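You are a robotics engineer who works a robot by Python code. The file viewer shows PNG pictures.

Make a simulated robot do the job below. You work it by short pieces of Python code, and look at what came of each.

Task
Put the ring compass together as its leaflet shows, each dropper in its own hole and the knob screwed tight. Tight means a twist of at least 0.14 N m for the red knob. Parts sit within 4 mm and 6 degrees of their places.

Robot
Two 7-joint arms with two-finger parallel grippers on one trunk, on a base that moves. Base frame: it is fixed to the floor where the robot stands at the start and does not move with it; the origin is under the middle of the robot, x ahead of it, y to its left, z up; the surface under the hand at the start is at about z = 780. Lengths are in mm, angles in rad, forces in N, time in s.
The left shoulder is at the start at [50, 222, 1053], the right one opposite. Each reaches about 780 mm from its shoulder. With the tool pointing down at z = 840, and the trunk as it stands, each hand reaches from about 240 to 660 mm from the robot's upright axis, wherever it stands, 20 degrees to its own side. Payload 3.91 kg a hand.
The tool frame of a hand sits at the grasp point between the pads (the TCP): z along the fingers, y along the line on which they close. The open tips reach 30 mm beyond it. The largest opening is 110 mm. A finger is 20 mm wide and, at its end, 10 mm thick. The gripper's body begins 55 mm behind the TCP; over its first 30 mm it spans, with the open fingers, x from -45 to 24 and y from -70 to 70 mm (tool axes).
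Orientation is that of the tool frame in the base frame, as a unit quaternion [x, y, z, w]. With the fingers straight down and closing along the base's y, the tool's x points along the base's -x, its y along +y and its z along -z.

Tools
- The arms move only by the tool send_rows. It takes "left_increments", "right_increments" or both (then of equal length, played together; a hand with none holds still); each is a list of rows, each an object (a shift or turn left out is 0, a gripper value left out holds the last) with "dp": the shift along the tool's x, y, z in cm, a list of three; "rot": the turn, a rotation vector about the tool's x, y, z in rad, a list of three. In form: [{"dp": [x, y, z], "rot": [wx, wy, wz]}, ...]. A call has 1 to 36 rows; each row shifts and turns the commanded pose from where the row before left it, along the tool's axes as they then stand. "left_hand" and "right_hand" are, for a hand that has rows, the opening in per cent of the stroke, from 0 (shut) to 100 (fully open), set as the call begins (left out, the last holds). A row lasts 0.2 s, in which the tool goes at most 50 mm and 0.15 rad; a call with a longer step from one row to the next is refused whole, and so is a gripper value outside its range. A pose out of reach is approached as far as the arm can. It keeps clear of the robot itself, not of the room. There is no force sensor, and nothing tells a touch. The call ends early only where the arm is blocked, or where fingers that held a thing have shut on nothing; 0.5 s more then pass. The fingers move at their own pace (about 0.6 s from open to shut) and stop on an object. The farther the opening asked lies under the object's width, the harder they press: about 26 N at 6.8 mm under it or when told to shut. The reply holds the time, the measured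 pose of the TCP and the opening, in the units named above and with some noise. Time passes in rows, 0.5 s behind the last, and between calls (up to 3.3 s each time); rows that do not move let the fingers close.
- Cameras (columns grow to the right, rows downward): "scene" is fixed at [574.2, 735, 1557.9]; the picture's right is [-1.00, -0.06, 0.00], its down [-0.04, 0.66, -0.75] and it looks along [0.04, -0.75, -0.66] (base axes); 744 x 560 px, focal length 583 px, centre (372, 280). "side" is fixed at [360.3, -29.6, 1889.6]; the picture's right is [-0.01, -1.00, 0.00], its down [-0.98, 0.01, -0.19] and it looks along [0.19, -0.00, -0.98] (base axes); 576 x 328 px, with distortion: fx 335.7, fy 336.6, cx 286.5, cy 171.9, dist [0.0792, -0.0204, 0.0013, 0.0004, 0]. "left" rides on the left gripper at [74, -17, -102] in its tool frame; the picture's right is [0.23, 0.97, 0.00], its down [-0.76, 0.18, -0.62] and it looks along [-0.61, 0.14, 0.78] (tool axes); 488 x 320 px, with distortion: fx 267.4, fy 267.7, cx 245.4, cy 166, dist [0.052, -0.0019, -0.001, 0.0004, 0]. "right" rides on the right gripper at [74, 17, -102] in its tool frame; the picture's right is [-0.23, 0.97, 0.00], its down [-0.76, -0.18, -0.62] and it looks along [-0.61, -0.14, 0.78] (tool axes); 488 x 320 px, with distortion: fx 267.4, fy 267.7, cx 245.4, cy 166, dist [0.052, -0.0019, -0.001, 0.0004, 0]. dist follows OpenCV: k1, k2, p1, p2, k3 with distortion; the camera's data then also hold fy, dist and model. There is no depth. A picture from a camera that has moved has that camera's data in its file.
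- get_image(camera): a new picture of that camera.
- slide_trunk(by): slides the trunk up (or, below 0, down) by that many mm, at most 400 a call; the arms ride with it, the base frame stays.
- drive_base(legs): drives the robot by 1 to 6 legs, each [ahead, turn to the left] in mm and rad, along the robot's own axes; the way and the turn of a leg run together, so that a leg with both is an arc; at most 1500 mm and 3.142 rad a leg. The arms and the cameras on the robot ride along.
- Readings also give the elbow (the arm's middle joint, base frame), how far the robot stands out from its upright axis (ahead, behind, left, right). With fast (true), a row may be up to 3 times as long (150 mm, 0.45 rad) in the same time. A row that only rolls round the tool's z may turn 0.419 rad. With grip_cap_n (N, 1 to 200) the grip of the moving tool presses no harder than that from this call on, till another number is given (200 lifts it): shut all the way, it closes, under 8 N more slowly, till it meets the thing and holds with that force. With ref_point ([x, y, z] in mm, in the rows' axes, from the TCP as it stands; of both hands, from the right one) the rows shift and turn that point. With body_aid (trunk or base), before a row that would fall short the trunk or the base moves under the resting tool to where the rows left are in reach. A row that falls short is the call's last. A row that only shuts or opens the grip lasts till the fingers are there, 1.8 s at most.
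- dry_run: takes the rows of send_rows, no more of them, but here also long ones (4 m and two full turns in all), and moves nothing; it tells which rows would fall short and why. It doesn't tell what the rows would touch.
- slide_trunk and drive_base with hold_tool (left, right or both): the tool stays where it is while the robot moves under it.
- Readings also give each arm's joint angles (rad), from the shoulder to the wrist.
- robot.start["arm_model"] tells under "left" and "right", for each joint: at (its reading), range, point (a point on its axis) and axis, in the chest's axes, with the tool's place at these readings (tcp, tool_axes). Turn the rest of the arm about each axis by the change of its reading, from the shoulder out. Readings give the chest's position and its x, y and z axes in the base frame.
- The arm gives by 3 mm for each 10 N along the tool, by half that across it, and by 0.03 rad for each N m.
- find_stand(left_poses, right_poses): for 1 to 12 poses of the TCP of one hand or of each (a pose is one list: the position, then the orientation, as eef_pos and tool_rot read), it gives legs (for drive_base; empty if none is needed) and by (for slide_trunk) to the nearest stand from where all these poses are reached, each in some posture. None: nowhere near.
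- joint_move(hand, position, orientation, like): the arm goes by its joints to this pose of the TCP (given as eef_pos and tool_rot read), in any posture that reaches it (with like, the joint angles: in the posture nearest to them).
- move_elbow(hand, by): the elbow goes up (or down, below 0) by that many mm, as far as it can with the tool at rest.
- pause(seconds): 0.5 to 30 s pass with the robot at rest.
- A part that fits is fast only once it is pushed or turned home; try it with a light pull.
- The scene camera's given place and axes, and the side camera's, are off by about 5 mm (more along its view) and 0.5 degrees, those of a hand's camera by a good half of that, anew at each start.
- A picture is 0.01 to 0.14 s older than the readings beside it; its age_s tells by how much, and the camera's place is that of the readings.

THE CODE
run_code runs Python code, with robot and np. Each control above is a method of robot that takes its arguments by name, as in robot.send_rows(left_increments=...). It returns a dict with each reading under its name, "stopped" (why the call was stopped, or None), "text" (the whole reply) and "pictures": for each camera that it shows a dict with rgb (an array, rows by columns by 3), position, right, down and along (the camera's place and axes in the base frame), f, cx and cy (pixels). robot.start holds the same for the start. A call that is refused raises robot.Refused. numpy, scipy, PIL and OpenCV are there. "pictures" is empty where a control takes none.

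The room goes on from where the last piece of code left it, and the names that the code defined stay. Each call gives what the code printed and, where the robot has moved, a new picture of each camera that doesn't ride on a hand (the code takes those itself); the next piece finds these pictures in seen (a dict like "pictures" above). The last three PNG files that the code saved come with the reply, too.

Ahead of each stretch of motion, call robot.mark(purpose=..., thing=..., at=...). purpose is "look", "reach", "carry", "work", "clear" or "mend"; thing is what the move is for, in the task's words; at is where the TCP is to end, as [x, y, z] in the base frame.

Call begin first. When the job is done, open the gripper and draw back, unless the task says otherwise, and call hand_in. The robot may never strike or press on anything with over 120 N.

Request:
begin()

```text
The code runs in /workdir/runs/start0.
time_s: 0.0
left_eef_pos: [445.3, 135.9, 1047.3]
left_tool_rot: [0.0, 1.0, 0.0, 0.0]
left_opening: 110.1
left_joint angles: [1.843, 0.557, -1.339, 1.562, -1.326, 1.941, -2.061]
left_elbow: [300.6, 362.0, 1128.4]
right_eef_pos: [337.5, -219.8, 1093.1]
right_tool_rot: [0.0, 1.0, -0.001, 0.0]
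right_opening: 110.0
right_joint angles: [2.077, 0.923, -1.363, 1.92, -1.03, 2.011, -1.988]
right_elbow: [215.4, -447.3, 1151.1]
trunk travel left (down, up): [-295.0, 187.0]
robot x, y, heading: [-1.7, 0.1, -0.001]
stands out: [491.0, 293.0, 431.0, 514.0]
chest position: [0.4, -0.6, 1053.7]
chest axes: [[1.0, 0.0, 0.0], [0.0, 1.0, 0.0], [0.0, 0.0, 1.0]]
at 0 s; pictures: scene, side
```

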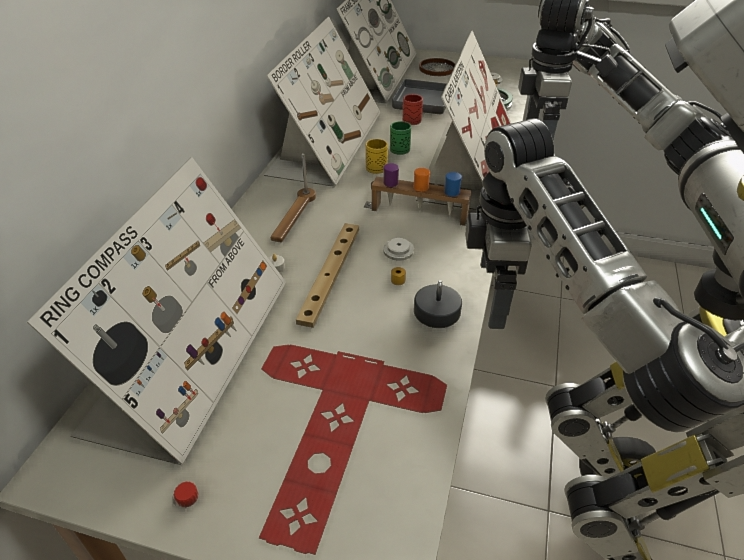

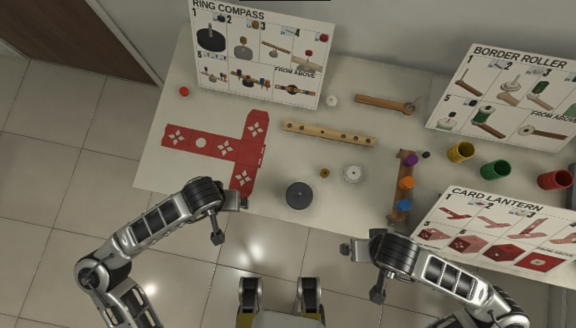

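```python
import numpy as np, cv2, os
from PIL import Image
print(os.getcwd())
print(robot.start.keys())
print(robot.start['arm_model'])
P={}
for c in ['scene','side','left','right']:
    r=robot.get_image(camera=c)
    P[c]=r['pictures'][c]
    print(c,{k:v for k,v in P[c].items() if k!='rgb'})
    Image.fromarray(P[c]['rgb']).save(f'{c}0.png')
def crop(p,x0,y0,x1,y1,s,name):
    im=p['rgb'] if isinstance(p,dict) else p
    Image.fromarray(im[y0:y1,x0:x1]).resize((int((x1-x0)*s),int((y1-y0)*s)),Image.LANCZOS).save(name)
crop(P['scene'],20,150,300,470,4,'a.png')
crop(P['left'],0,0,488,320,2.5,'b.png')
crop(P['right'],0,0,488,320,2.5,'c.png')
```

```text
/workdir/runs/start0
dict_keys(['stopped', 'text', 'time_s', 'left_eef_pos', 'left_tool_rot', 'left_opening', 'left_joint angles', 'left_elbow', 'right_eef_pos', 'right_tool_rot', 'right_opening', 'right_joint angles', 'right_elbow', 'trunk travel left (down, up)', 'robot x, y, heading', 'stands out', 'chest position', 'chest axes', 'pictures', 'arm_model'])
{'left': {'at': [1.84342, 0.55606, -1.33849, 1.56259, -1.3268, 1.94063, -2.06211], 'range': [[-1.15192, 2.96706], [-0.40143, 2.56563], [-2.56563, 2.56563], [0.03491, 2.51327], [-2.86234, 2.86234], [-2.00713, 2.00713], [-3.00197, 3.00197]], 'point': [[50.0, 157.8, 0.0], [50.0, 222.2, 0.0], [123.0, 269.4, 20.4], [302.1, 362.8, 75.2], [358.9, 297.7, 113.1], [444.9, 136.7, 183.9], [445.0, 136.7, 128.9]], 'axis': [[0.0, -1.0, 0.0], [-0.2692, 0.0, 0.9631], [-0.818, -0.5279, -0.2286], [0.379, -0.1955, -0.9045], [-0.4394, 0.8222, -0.3618], [0.8819, 0.4715, 0.0004], [-0.0005, 0.0001, 1.0]], 'slides': [False, False, False, False, False, False, False], 'tcp': [445.0, 136.7, -6.1], 'tool_axes': [[-1.0, 0.0003, -0.0005], [0.0003, 1.0, -0.0001], [0.0005, -0.0001, -1.0]]}, 'right':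 {'at': [2.07747, 0.92258, -1.3624, 1.91934, -1.02957, 2.00992, -1.98776], 'range': [[-1.15192, 2.96706], [-0.40143, 2.56563], [-2.56563, 2.56563], [0.03491, 2.51327], [-2.86234, 2.86234], [-2.00713, 2.00713], [-3.00197, 3.00197]], 'point': [[50.0, -157.8, 0.0], [50.0, -222.2, 0.0], [97.1, -293.4, 26.2], [218.7, -447.7, 98.4], [266.4, -382.4, 146.9], [338.1, -220.3, 230.3], [338.1, -220.3, 175.3]], 'axis': [[0.0, -1.0, 0.0], [0.4853, 0.0, -0.8744], [0.5279, -0.7972, 0.293], [-0.619, -0.1249, 0.7754], [0.3662, 0.8275, 0.4257], [-0.9144, 0.4048, -0.0003], [0.0005, 0.0004, -1.0]], 'slides': [False, False, False, False, False, False, False], 'tcp': [338.2, -220.2, 40.3], 'tool_axes': [[-1.0, -0.0001, -0.0005], [-0.0001, 1.0, 0.0004], [0.0005, 0.0004, -1.0]]}}
scene {'position': array([ 574.2,  735. , 1557.9]), 'right': array([-0.9985, -0.0555,  0.    ]), 'down': array([-0.0368,  0.6627, -0.7479]), 'along': array([ 0.0415, -0.7468, -0.6638]), 'f': 583.3, 'cx': 372.0, 'cy': 280.0, 'age_s': 0.05}
side {'position': array([ 360.3,  -29.6, 1889.6]), 'right': array([-0.0068, -1.    ,  0.    ]), 'down': array([-0.9821,  0.0067, -0.1885]), 'along': array([ 0.1885, -0.0013, -0.9821]), 'f': 335.7, 'cx': 286.5, 'cy': 171.9, 'fy': 336.6, 'dist': array([ 0.0792, -0.0204,  0.0013,  0.0004,  0.    ]), 'model': 'radial', 'age_s': 0.036}
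left {'position': array([ 372.8,  119.3, 1150. ]), 'right': array([-2.269e-01,  9.739e-01, -5.000e-04]), 'down': array([0.7614, 0.1778, 0.6234]), 'along': array([ 0.6072,  0.1411, -0.7819]), 'f': 267.4, 'cx': 245.4, 'cy': 166.0, 'fy': 267.7, 'dist': array([ 0.052 , -0.0019, -0.001 ,  0.0004,  0.    ]), 'model': 'radial', 'age_s': 0.048}
right {'position': array([ 264.5, -203.4, 1196.7]), 'right': array([0.2275, 0.9738, 0.0013]), 'down': array([ 0.7607, -0.1786,  0.624 ]), 'along': array([ 0.6079, -0.1409, -0.7814]), 'f': 267.4, 'cx': 245.4, 'cy': 166.0, 'fy': 267.7, 'dist': array([ 0.052 , -0.0019, -0.001 ,  0.0004,  0.    ]), 'model': 'radial', 'age_s': 0.041}
at 0 s; pictures: a.png, b.png, c.png
```

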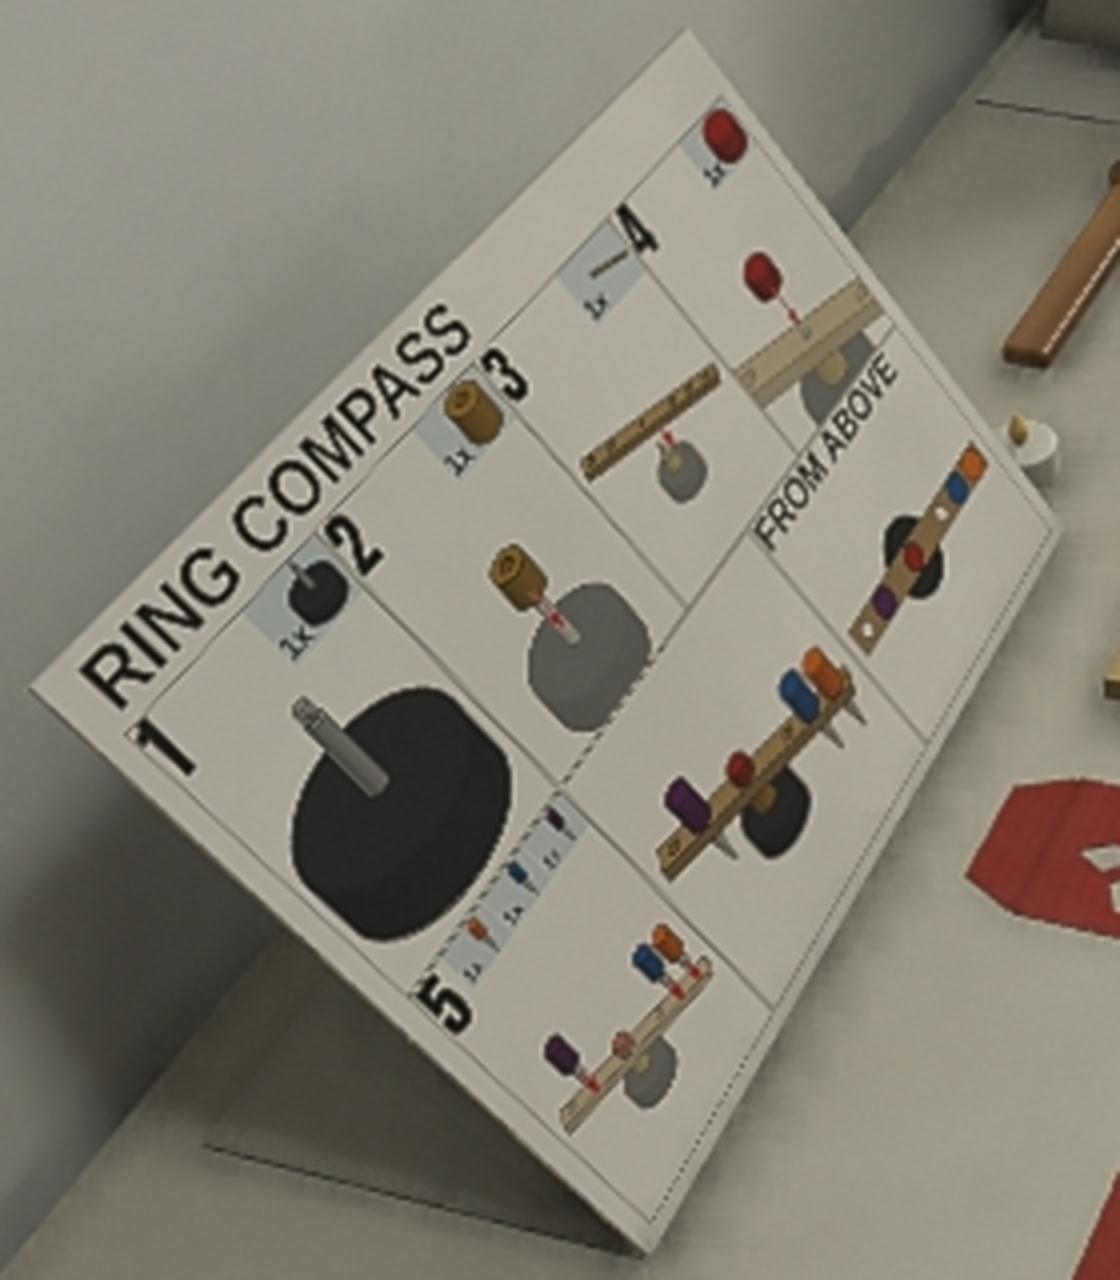

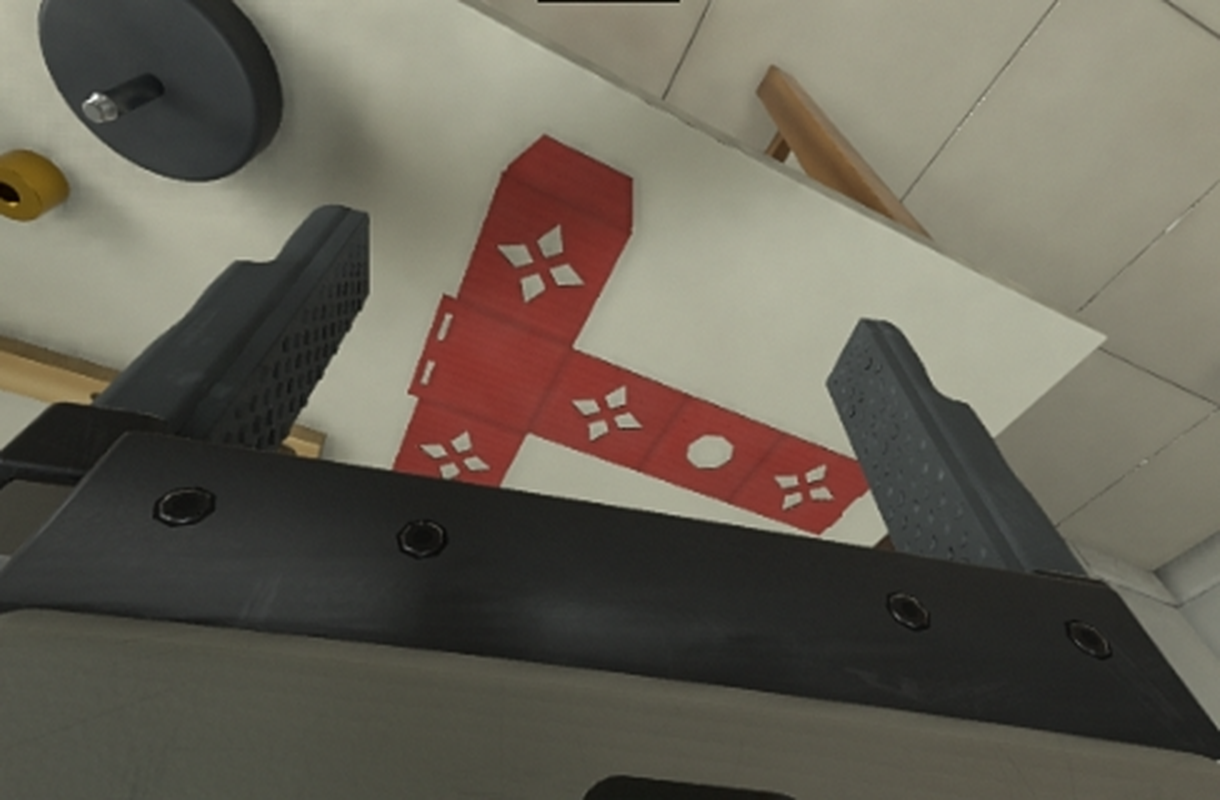

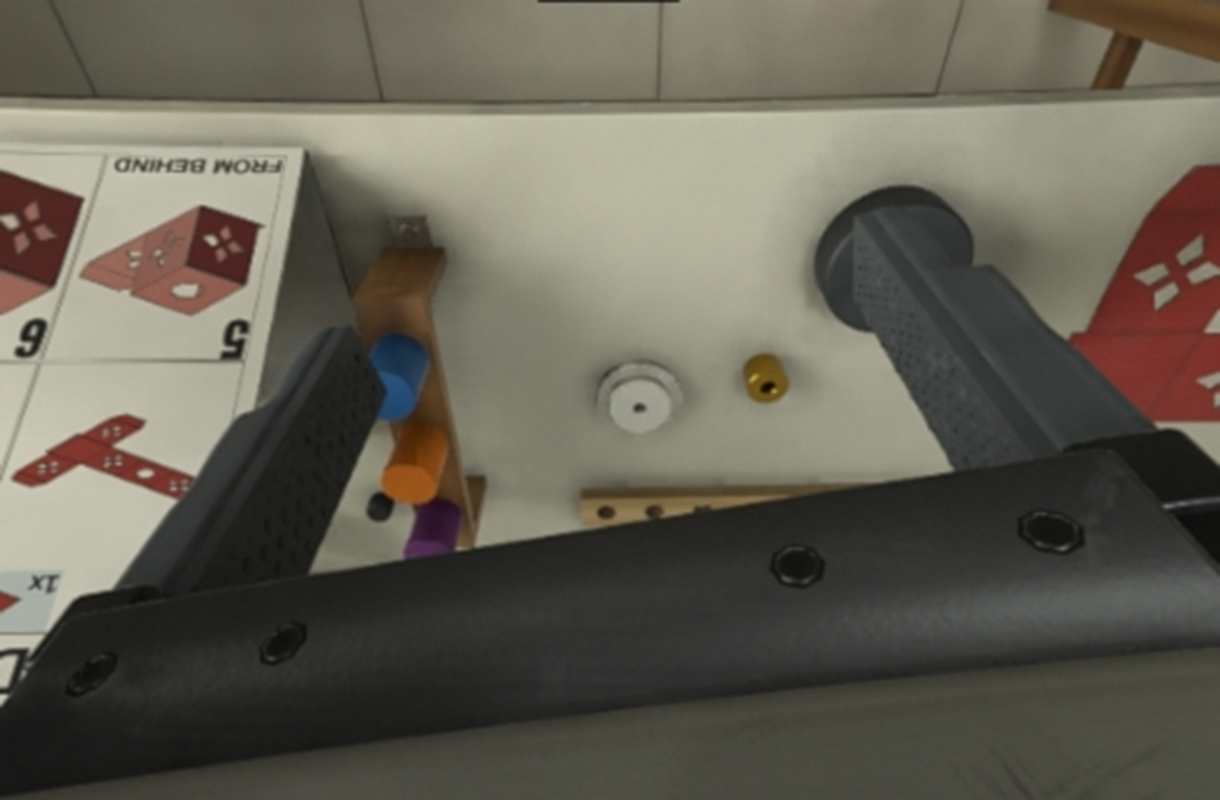

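```python
def grab(c,n=6):
    ims=[];
    for i in range(n):
        p=robot.get_image(camera=c)['pictures'][c]; ims.append(p['rgb'].astype(float))
    p=dict(p); p['rgb']=np.clip(np.mean(ims,0),0,255).astype(np.uint8); return p
for c in ['scene','side','left','right']: P[c]=grab(c)
P0=dict(P)
src=np.float32([[20+30/4,150+686/4],[20+688/4,150+30/4],[20+1064/4,150+530/4],[20+648/4,150+1256/4]])
dst=np.float32([[0,0],[1400,0],[1400,1000],[0,1000]])
H=cv2.getPerspectiveTransform(src,dst)
Image.fromarray(cv2.warpPerspective(P['scene']['rgb'],H,(1400,1000),flags=cv2.INTER_CUBIC)).save('a.png')
crop(P['scene'],260,130,500,350,5,'b.png')
crop(P['side'],160,0,460,240,4.5,'c.png')
print(robot.get_image(camera='side')['text'])
```

```text
taken
at 0 s; pictures: a.png, b.png, c.png
```

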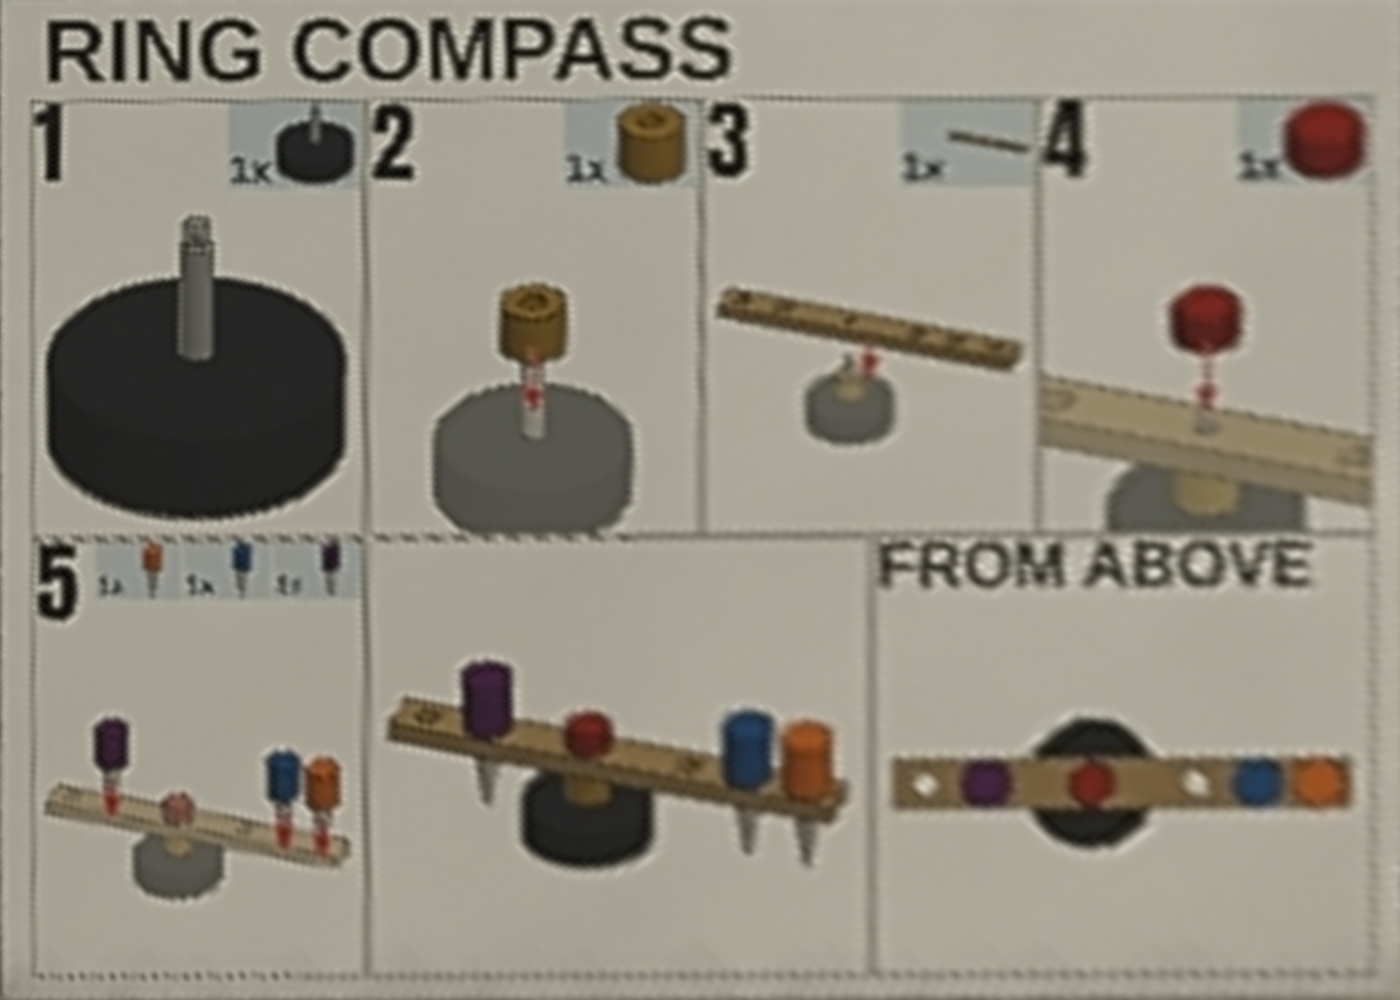

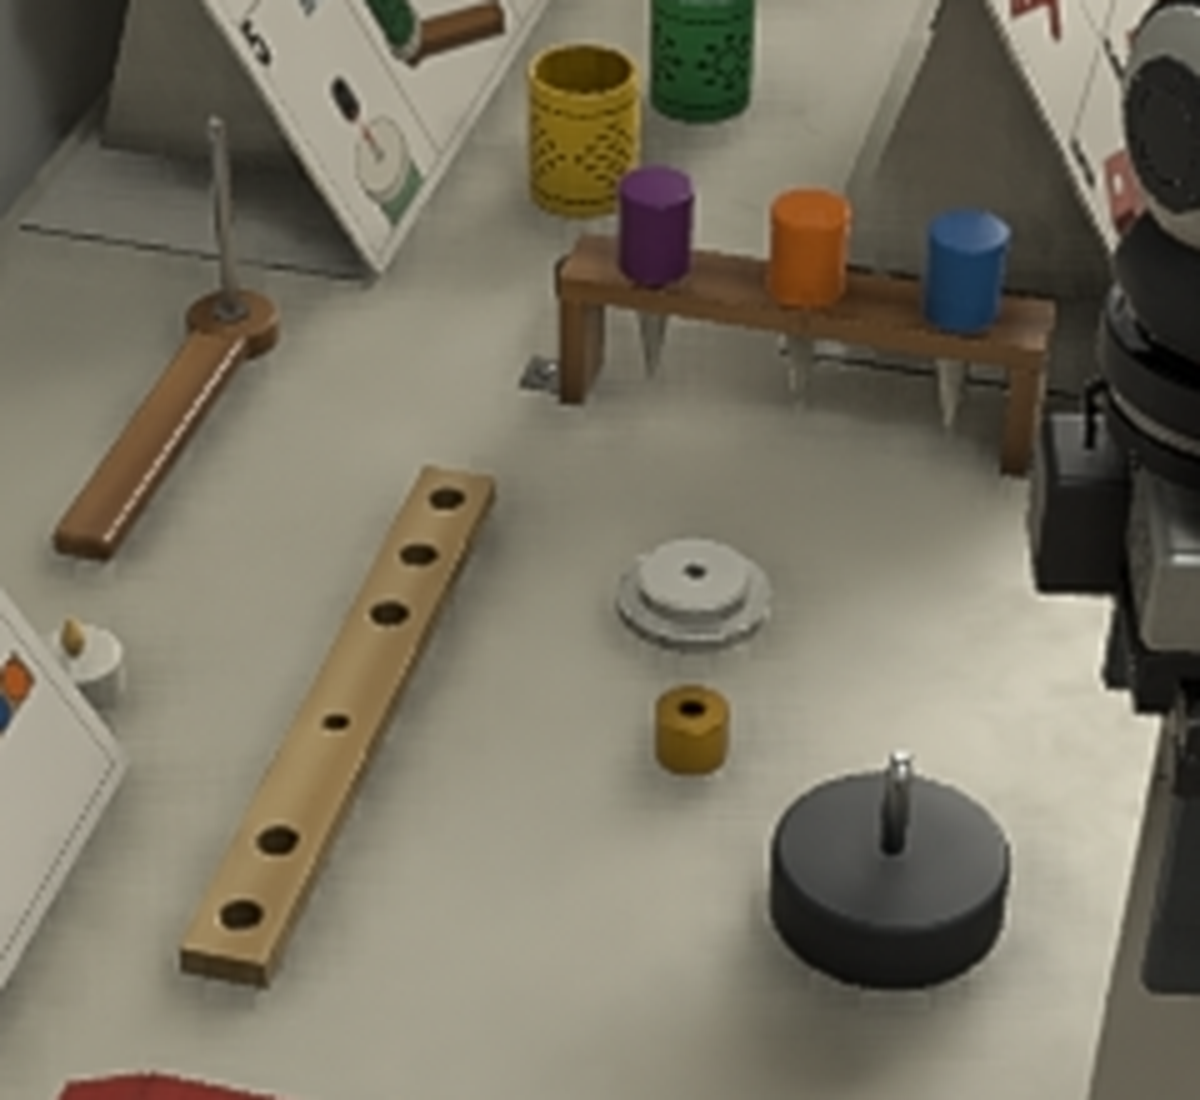

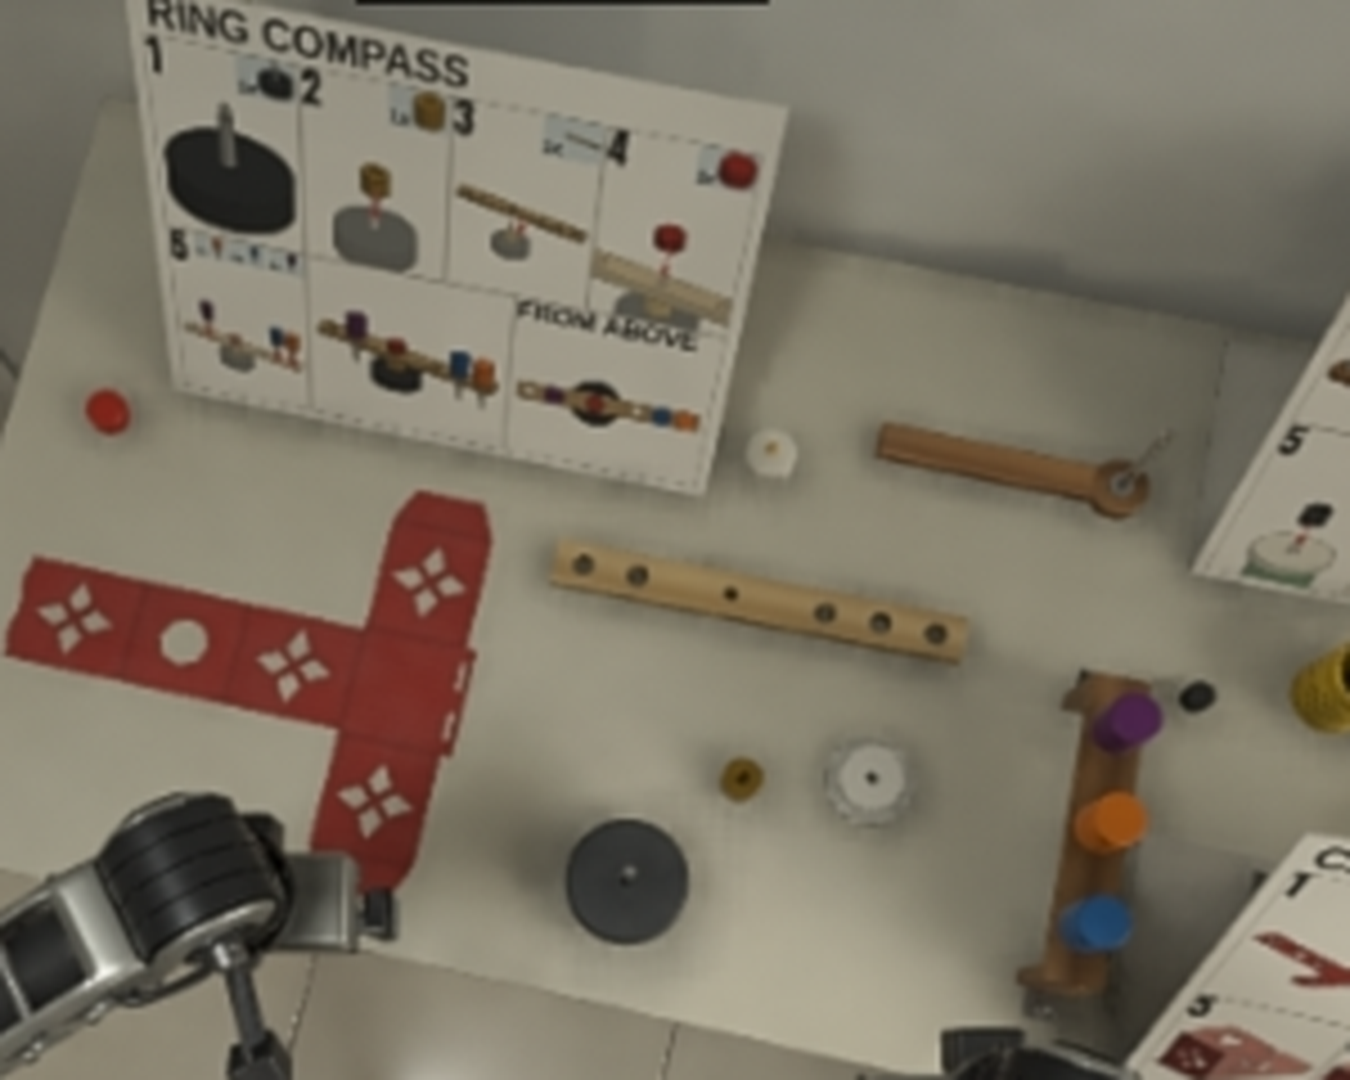

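```python
from scipy.spatial.transform import Rotation as Rot, Slerp
from scipy.optimize import least_squares
np.set_printoptions(precision=2,suppress=True,linewidth=150)
def KD(p):
    K=np.array([[p['f'],0,p['cx']],[0,p.get('fy',p['f']),p['cy']],[0,0,1.]]); return K,np.array(p.get('dist',np.zeros(5)),float)
def RC(p):
    R=np.array([p['right'],p['down'],p['along']]).T
    U,S,Vt=np.linalg.svd(R); return U@Vt
def ray(p,uv):
    K,D=KD(p); xy=cv2.undistortPoints(np.array([[uv]],float),K,D)[0,0]
    d=RC(p)@np.array([xy[0],xy[1],1]); return np.array(p['position'],float),d/np.linalg.norm(d)
def onz(p,uv,z):
    o,d=ray(p,uv); return o+d*(z-o[2])/d[2]
def proj(p,X):
    X=np.atleast_2d(np.array(X,float)); K,D=KD(p)
    Xc=(X-p['position'])@RC(p)
    x=Xc[:,0]/Xc[:,2]; y=Xc[:,1]/Xc[:,2]; r2=x*x+y*y
    k=1+D[0]*r2+D[1]*r2*r2+D[4]*r2**3
    xd=x*k+2*D[2]*x*y+D[3]*(r2+2*x*x); yd=y*k+D[2]*(r2+2*y*y)+2*D[3]*x*y
    return np.stack([K[0,0]*xd+K[0,2],K[1,1]*yd+K[1,2]],1)
def tri(obs):
    A=np.zeros((3,3));b=np.zeros(3);rs=[ray(p,uv) for p,uv in obs]
    for o,d in rs:
        M=np.eye(3)-np.outer(d,d);A+=M;b+=M@o
    X=np.linalg.solve(A,b)
    return X,np.array([np.linalg.norm(np.cross(X-o,d)) for o,d in rs])
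sc=lambda u,v:(P0['scene'],(260+u/5,130+v/5))
sd=lambda u,v:(P0['side'],(160+u/4.5,v/4.5))
lf=lambda u,v:(P0['left'],(u/2.5,v/2.5))
rt=lambda u,v:(P0['right'],(u/2.5,v/2.5))
pts={'pin top':[sc(901,759),sd(630,872),lf(97,107)],
'pin foot':[sc(892,848),sd(627,881),lf(152,86)],
'spacer top':[sc(692,708),sd(742,777),rt(768,387)],
'white top':[sc(695,571),sd(871,777),rt(639,407)],
'h_s2':[sc(241,914),sd(583,565)],'h_s1':[sc(278,840),sd(637,576)],'h0':[sc(336,722),sd(731,594)],
'h1':[sc(389,613),sd(825,613)],'h2':[sc(418,554),sd(880,623),rt(655,512)],'h3':[sc(447,498),sd(936,634),rt(606,513)],
'purple':[sc(656,186),sd(1138,717)],'orange':[sc(811,207),sd(1121,818),rt(410,482)],'blue':[sc(970,229),sd(1104,922),rt(388,397)],
'knob':[(P0['scene'],(185.5,491)),sd(106,410)]}
for k,o in pts.items(): print(k,*tri(o))
crop(P['scene'],160,470,215,520,16,'a.png')
crop(P['left'],0,0,130,100,9,'b.png')
crop(P['right'],120,60,400,240,5,'c.png')
```

```text
pin top [494.41 -71.15 845.28] [1.88 3.74 4.61]
pin foot [494.59 -70.79 801.91] [2.83 4.86 6.2 ]
spacer top [ 570.96 -157.33  794.56] [3.46 4.   5.46]
white top [ 571.45 -253.7   789.21] [3.59 3.96 5.73]
h_s2 [737.72 -42.86 777.  ] [0.93 0.93]
h_s1 [728.8  -84.31 776.9 ] [1.07 1.07]
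h0 [ 714.21 -156.2   776.05] [1.15 1.15]
h1 [ 699.07 -227.55  776.09] [1.72 1.72]
h2 [ 690.91 -264.94  785.83] [4.62 4.95 6.24]
h3 [ 681.98 -306.76  785.69] [4.93 4.89 6.64]
purple [ 593.52 -419.51  873.78] [1.51 1.51]
orange [ 525.17 -397.73  883.57] [4.08 4.39 5.31]
blue [ 456.53 -380.59  885.48] [4.34 4.99 6.23]
knob [863.56 326.88 778.34] [0.49 0.49]
at 0 s; pictures: a.png, b.png, c.png
```

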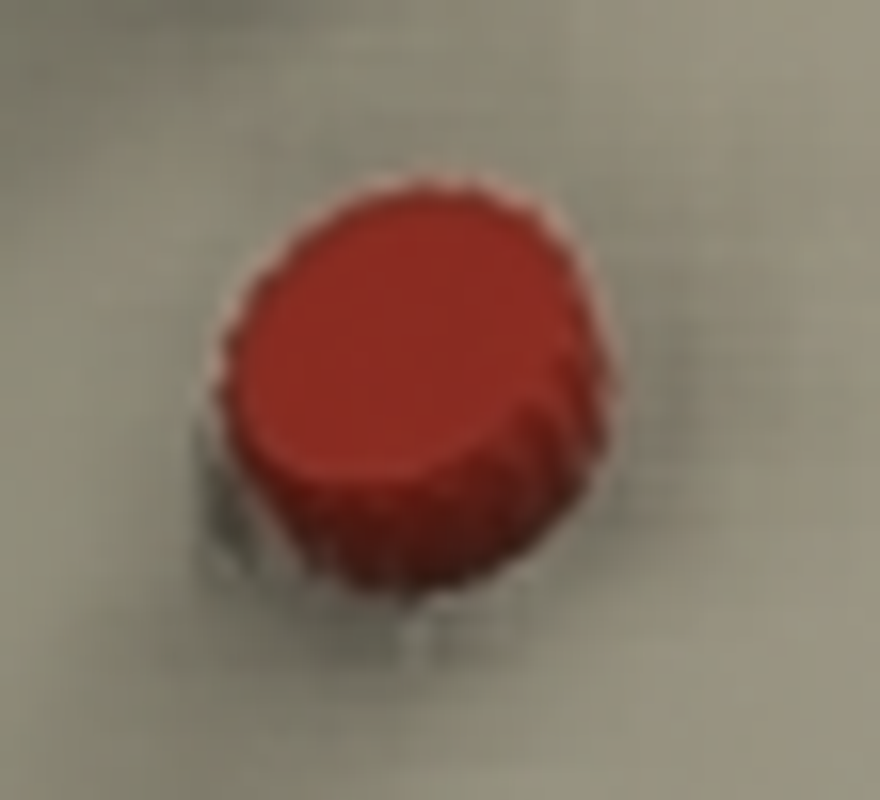

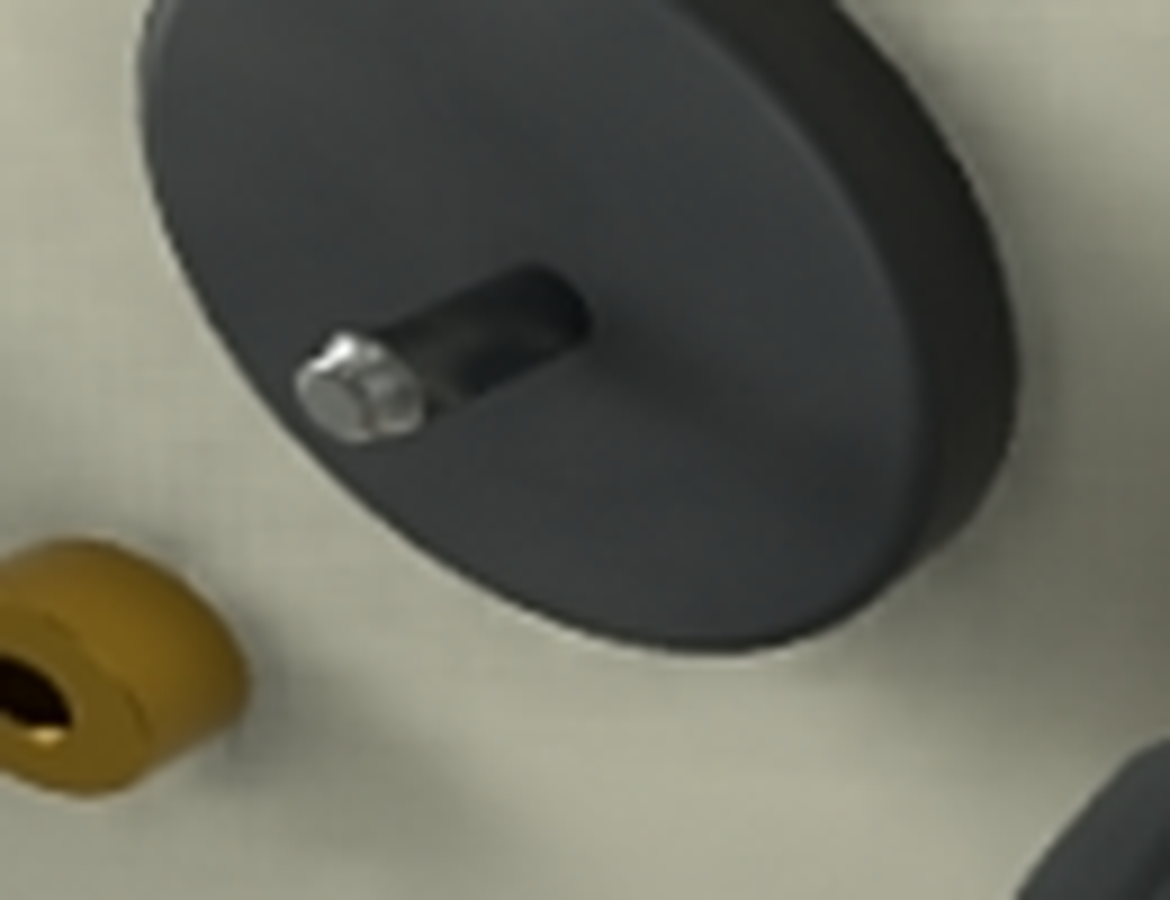

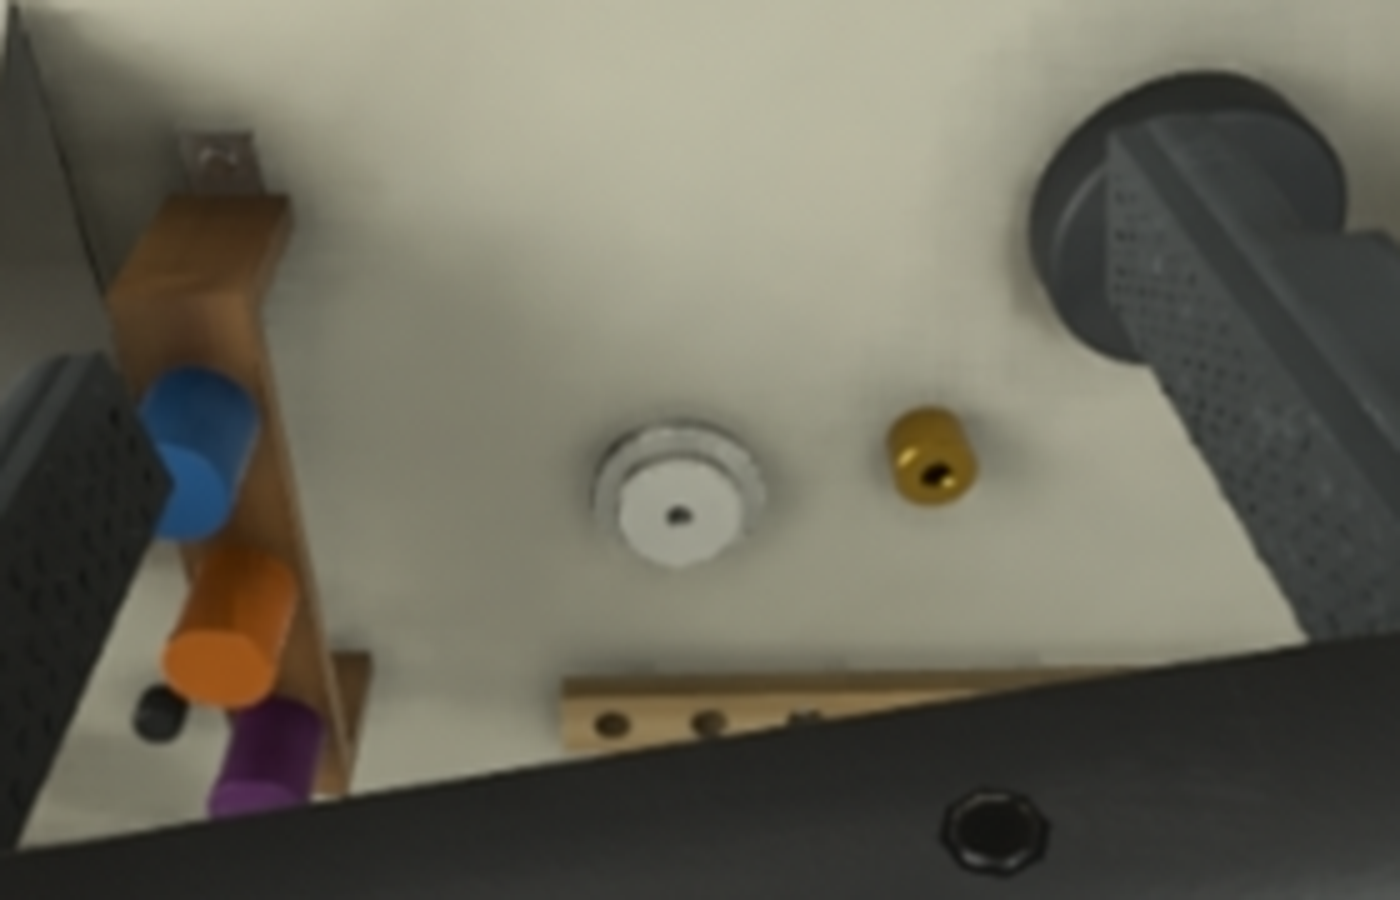

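```python
crop(P['scene'],250,335,460,560,5,'a.png')
crop(P['scene'],400,0,744,560,2.4,'b.png')
crop(P['side'],200,130,576,328,4,'c.png')
```

```text
at 0 s; pictures: a.png, b.png, c.png
```

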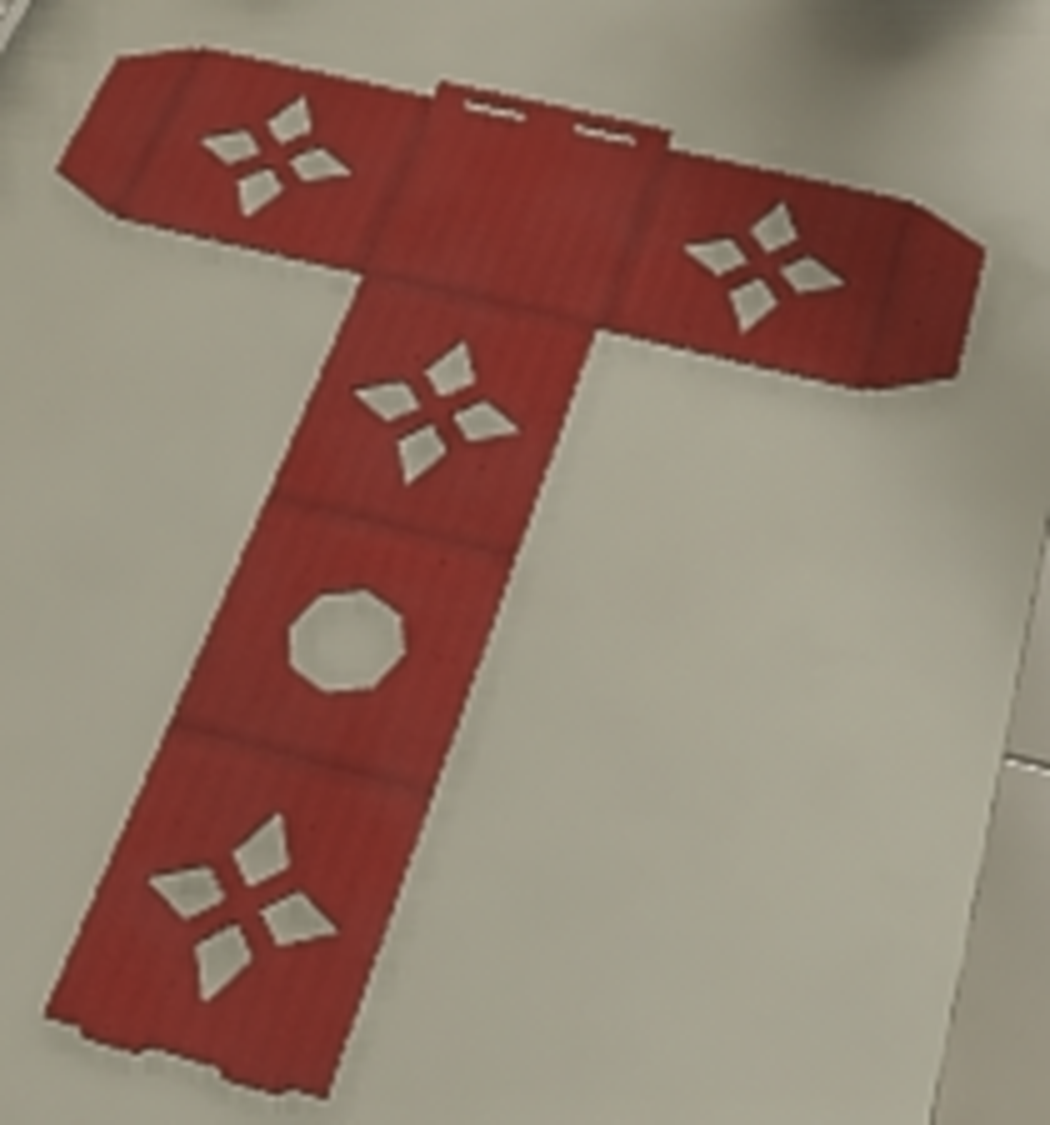

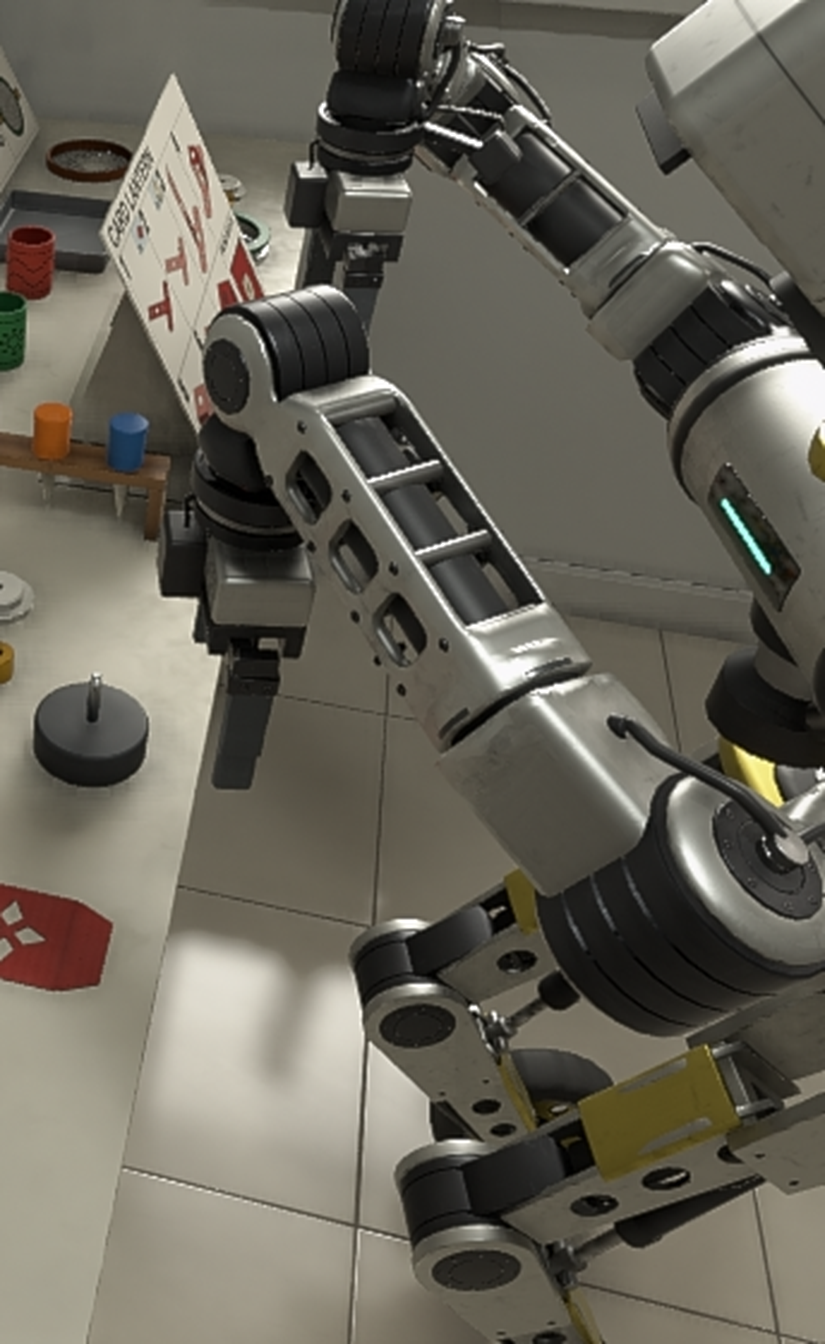

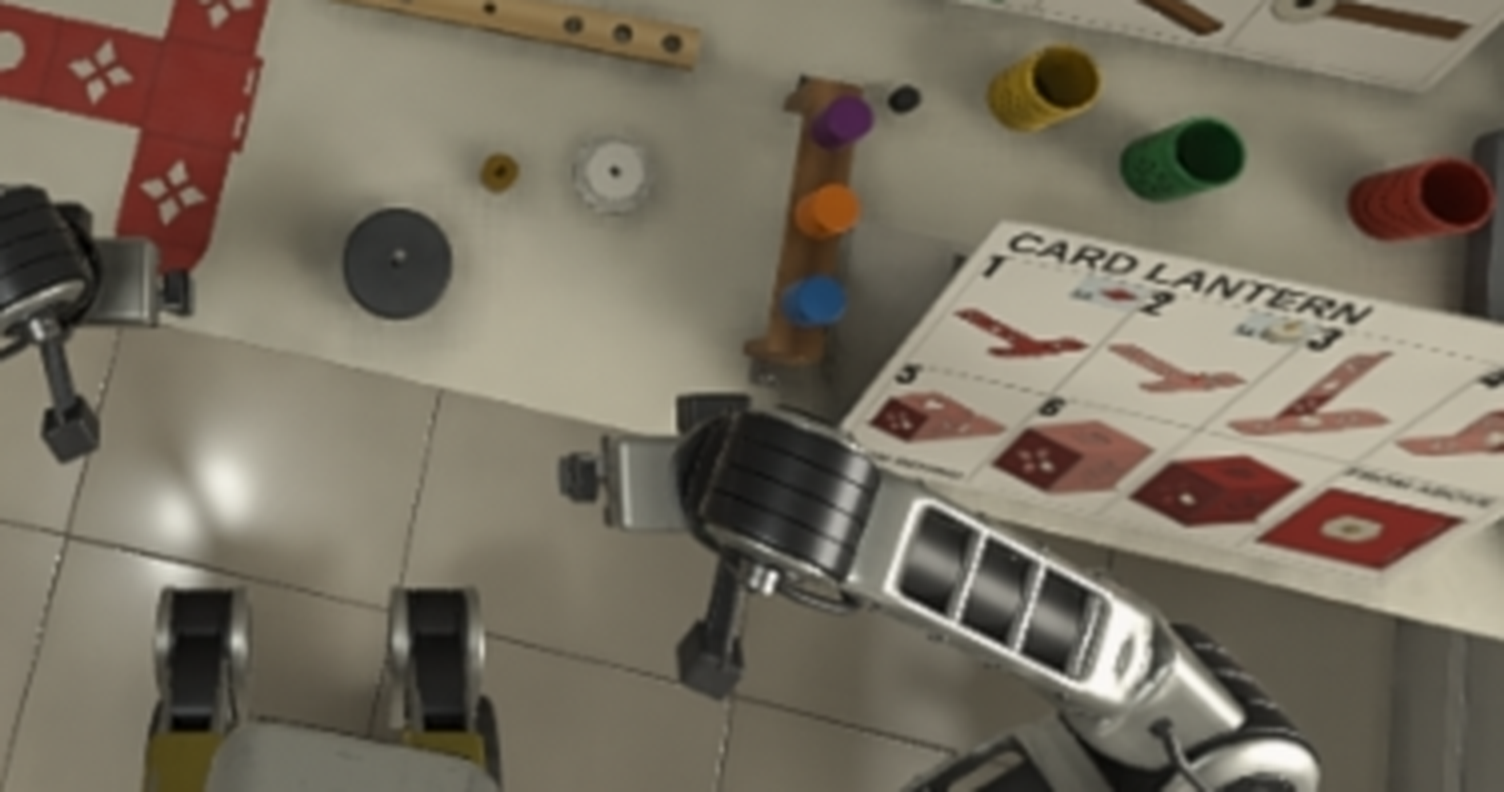

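```python
s2=lambda u,v:(P0['scene'],(250+u/5,335+v/5))
s3=lambda u,v:(P0['scene'],(400+u/2.4,v/2.4))
s4=lambda u,v:(P0['scene'],(20+u/4,150+v/4))
d2=lambda u,v:(P0['side'],(200+u/4,130+v/4))
l2=lambda u,v:(P0['left'],(u/9,v/9))
r2=lambda u,v:(P0['right'],(120+u/5,60+v/5))
for c in P0: P0[c]['name']=c
pts['pin top']=[sc(901,759),sd(630,872),l2(335,400)]
pts['pin foot']=[sc(892,846),sd(627,881),l2(542,308)]
pts['spacer top']=[sc(692,708),sd(742,777),r2(936,475),l2(26,698)]
pts['knob']=[(P0['scene'],(160+405/16,470+333/16)),sd(106,410)]
pts.update({'starN':[s2(763,267),sd(374,802),lf(541,263),rt(1176,272)],'starF':[s2(275,157),sd(429,582),lf(455,456)],
'starM':[s2(436,411),sd(293,667),lf(607,414)],'starL':[s2(243,905),sd(74,619),lf(804,487)],'oct':[s2(347,641),sd(183,642),lf(709,452)],
'cin1':[s2(597,329),sd(338,728),lf(574,348)],'cin2':[s2(363,274),sd(366,631),lf(528,434)],'ctab':[s2(672,131),sd(452,755),lf(444,294),rt(1070,333)]})
cams=['scene','side','left','right']
def adj(p,x):
    q=dict(p); R=RC(p); R2=R@Rot.from_rotvec(x[3:]).as_matrix()
    q['position']=p['position']+R@x[:3]; q['right'],q['down'],q['along']=R2.T; return q
keys=list(pts); X0=np.array([tri(pts[k])[0] for k in keys])
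flat=['starN','starF','starM','starL','oct','cin1','cin2','ctab']
def res(v):
    C={c:adj(P0[c],v[6*i:6*i+6]) for i,c in enumerate(cams)}; X=dict(zip(keys,v[25:].reshape(-1,3))); zt=v[24]; r=[]
    for k in keys:
        for p,uv in pts[k]: r+=list((proj(C[p['name']],X[k])[0]-uv)/0.4)
    for i,c in enumerate(cams):
        s=1 if i<2 else .55
        r+=list(v[6*i:6*i+3]/(np.array([3.5,3.5,7])*s))+list(v[6*i+3:6*i+6]/(0.006*s))
    r+=[(X[k][2]-zt-1)/0.5 for k in flat]+[(zt-780)/4]
    r+=[(X[k][2]-X['h0'][2])/0.3 for k in ['h1','h2','h3','h_s1','h_s2']]
    r+=list((X['pin top']-X['pin foot'])[:2]/0.3)
    return np.array(r)
s=least_squares(res,np.r_[np.zeros(24),780,X0.ravel()],loss='soft_l1',x_scale='jac')
print(s.cost,len(s.fun)); print(s.x[:24].reshape(4,6)*[1,1,1,1000,1000,1000],s.x[24])
CAL={c:s.x[6*i:6*i+6].copy() for i,c in enumerate(cams)}
W=dict(zip(keys,s.x[25:].reshape(-1,3)))
for k in keys: print(k,W[k])
C0={c:adj(P0[c],CAL[c]) for c in cams}
cv=lambda o:(C0[o[0]['name']],o[1])
for k,o in {'lantern top near':[s3(102,235),d2(1003,221)],'lantern bottom':[rt(305,150),d2(812,468)],'compass TL':[s4(30,686),sd(122,-22)],'compass TR':[s4(688,30),sd(788,108)],'compass BL':[s4(648,1256),sd(176,392)],'compass BR':[s4(1064,530),sd(706,495)],'kneeL':[s3(470,1190),d2(202,640)],'kneeR':[s3(412,965),d2(437,640)]}.items():
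    print(k,*tri([cv(a) for a in o]))
for o in [s3(90,1340),s3(210,700),lf(1105,338),rt(0,108),rt(1200,106),rt(305,150)]: print(onz(*cv(o),780))
print('floor leg',onz(*cv(lf(772,72)),0))
```

```text
14.9663153280584 166
[[-0.69 -1.7   1.32  4.71 -1.96 -0.79]
 [-0.74 -1.18 -1.17  4.9  -0.68 -8.12]
 [-0.55 -0.58 -2.75 -1.11 -1.7   1.77]
 [ 0.94  0.04 -0.8   1.25  1.43  0.06]] 775.4069265637045
pin top [497.1  -71.55 852.32]
pin foot [497.11 -71.53 808.66]
spacer top [ 573.8  -156.79  799.63]
white top [ 574.61 -253.33  794.  ]
h_s2 [739.87 -39.8  790.02]
h_s1 [731.27 -80.94 790.02]
h0 [ 717.   -151.82  790.02]
h1 [ 702.57 -222.83  790.01]
h2 [ 694.47 -264.04  790.04]
h3 [ 685.64 -305.9   790.02]
purple [ 598.55 -413.53  886.71]
orange [ 529.28 -397.37  887.07]
blue [ 460.64 -379.86  889.81]
knob [862.49 327.32 792.14]
starN [558.77 116.41 776.26]
starF [729.78  78.16 776.23]
starM [663.19 180.55 776.45]
starL [700.   346.94 776.37]
oct [681.59 263.68 776.37]
cin1 [613.76 146.05 776.53]
cin2 [693.24 127.59 776.56]
ctab [593.    59.43 776.42]
lantern top near [ 495.51 -444.44 1037.49] [0.45 0.45]
lantern bottom [ 338.4  -383.7   833.56] [0.09 0.09]
compass TL [1030.96  249.42 1042.88] [0.2 0.2]
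compass TR [ 946.13 -163.9  1041.27] [0.81 0.81]
compass BL [884.43 278.46 778.63] [0.87 0.87]
compass BR [ 799.77 -135.37  778.64] [0.65 0.65]
kneeL [160.56 114.44 458.72] [0.46 0.46]
kneeR [ 159.7  -122.75  450.15] [0.7 0.7]
[509.05 395.46 780.  ]
[ 396.62 -129.01  780.  ]
[529.33 475.11 780.  ]
[ 294.36 -563.57  780.  ]
[447.1   96.67 780.  ]
[ 349.27 -410.48  780.  ]
floor leg [552.43 410.6    0.  ]
at 0 s; pictures: none, as the robot has not moved
```

```python
def Rz(a): return Rot.from_rotvec([0,0,a])
RD=Rot.from_quat([0,1,0,0])
def down(yaw,tilt=0.):
    # yaw about base z from default; tilt>0 leans the wrist toward the tool's +x (camera) side
    return Rz(yaw)*RD*Rot.from_rotvec([0,-tilt,0])
print(down(0,.4).as_matrix())
TH=-0.22
pose=lambda p,R:[float(a) for a in list(p)+list(R.as_quat())]
L=[pose([574,-157,812],down(TH)),pose([717,-152,812],down(TH+np.pi/2)),pose([862,327,812],down(TH)),pose([862,327,870],down(TH)),pose([497,-71,840],down(TH)),pose([497,-71,920],down(TH))]
Rr=[pose([598,-413,885],down(TH-np.pi/2,.4)),pose([460,-380,885],down(TH-np.pi/2,.4)),pose([460,-380,960],down(TH-np.pi/2,.4)),pose([513,0,885],down(TH-np.pi/2,.4)),pose([513,0,950],down(TH-np.pi/2,.4))]
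print(robot.find_stand(left_poses=L,right_poses=Rr))
print(robot.find_stand(left_poses=L))
for i in range(4):
    r=robot.get_image(camera='left'); p=r['pictures']['left']; print(p['position'],p['along']*100,p['age_s'],r.keys())
AM=robot.start['arm_model']
def fk(h,q):
    m=AM[h]; R=np.eye(3); t=np.zeros(3); ps=[]
    for i in range(7):
        a=np.array(m['axis'][i]);a=a/np.linalg.norm(a); c=np.array(m['point'][i]); ps.append(R@c+t)
        Ri=Rot.from_rotvec(a*(q[i]-m['at'][i])).as_matrix()
        t=R@(c-Ri@c)+t; R=R@Ri
    return R@np.array(m['tcp'])+t, R@np.array(m['tool_axes']).T, np.array(ps)
for q4 in [0.035,0.2,0.4,0.6,0.8,2.0,2.5]:
    q=list(AM['left']['at']);q[3]=q4; _,_,ps=fk('left',q); print(q4,np.linalg.norm(ps[5]-ps[1]))
print('head front',tri([cv(s3(650,50)),cv(d2(480,750))]))
```

```text
[[-0.92  0.    0.39]
 [ 0.    1.    0.  ]
 [-0.39  0.   -0.92]]
{'stopped': None, 'text': 'legs: [[0.0, 0.244], [309.2, 0.0], [0.0, -0.506]]\nby: 0.0', 'legs': [[0.0, 0.244], [309.2, 0.0], [0.0, -0.506]], 'by': 0.0, 'pictures': {}}
{'stopped': None, 'text': 'legs: [[0.0, 0.321], [237.2, 0.0], [0.0, -1.368]]\nby: 0.0', 'legs': [[0.0, 0.321], [237.2, 0.0], [0.0, -1.368]], 'by': 0.0, 'pictures': {}}
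[ 372.8  119.3 1150. ] [ 60.72  14.11 -78.19] 0.048 dict_keys(['stopped', 'text', 'taken', 'pictures'])
[ 372.8  119.3 1150. ] [ 60.72  14.11 -78.19] 0.048 dict_keys(['stopped', 'text', 'taken', 'pictures'])
[ 372.8  119.3 1150. ] [ 60.72  14.11 -78.19] 0.048 dict_keys(['stopped', 'text', 'taken', 'pictures'])
[ 372.8  119.3 1150. ] [ 60.72  14.11 -78.19] 0.048 dict_keys(['stopped', 'text', 'taken', 'pictures'])
0.035 586.2087888411677
0.2 586.659377921108
0.4 581.8585373013543
0.6 571.2455814986455
0.8 554.9266444676722
2.0 350.07580120029087
2.5 222.71217788750943
head front (array([ 235.48,  -82.17, 1309.57]), array([3.29, 3.29]))
at 0 s; pictures: scene, side
```

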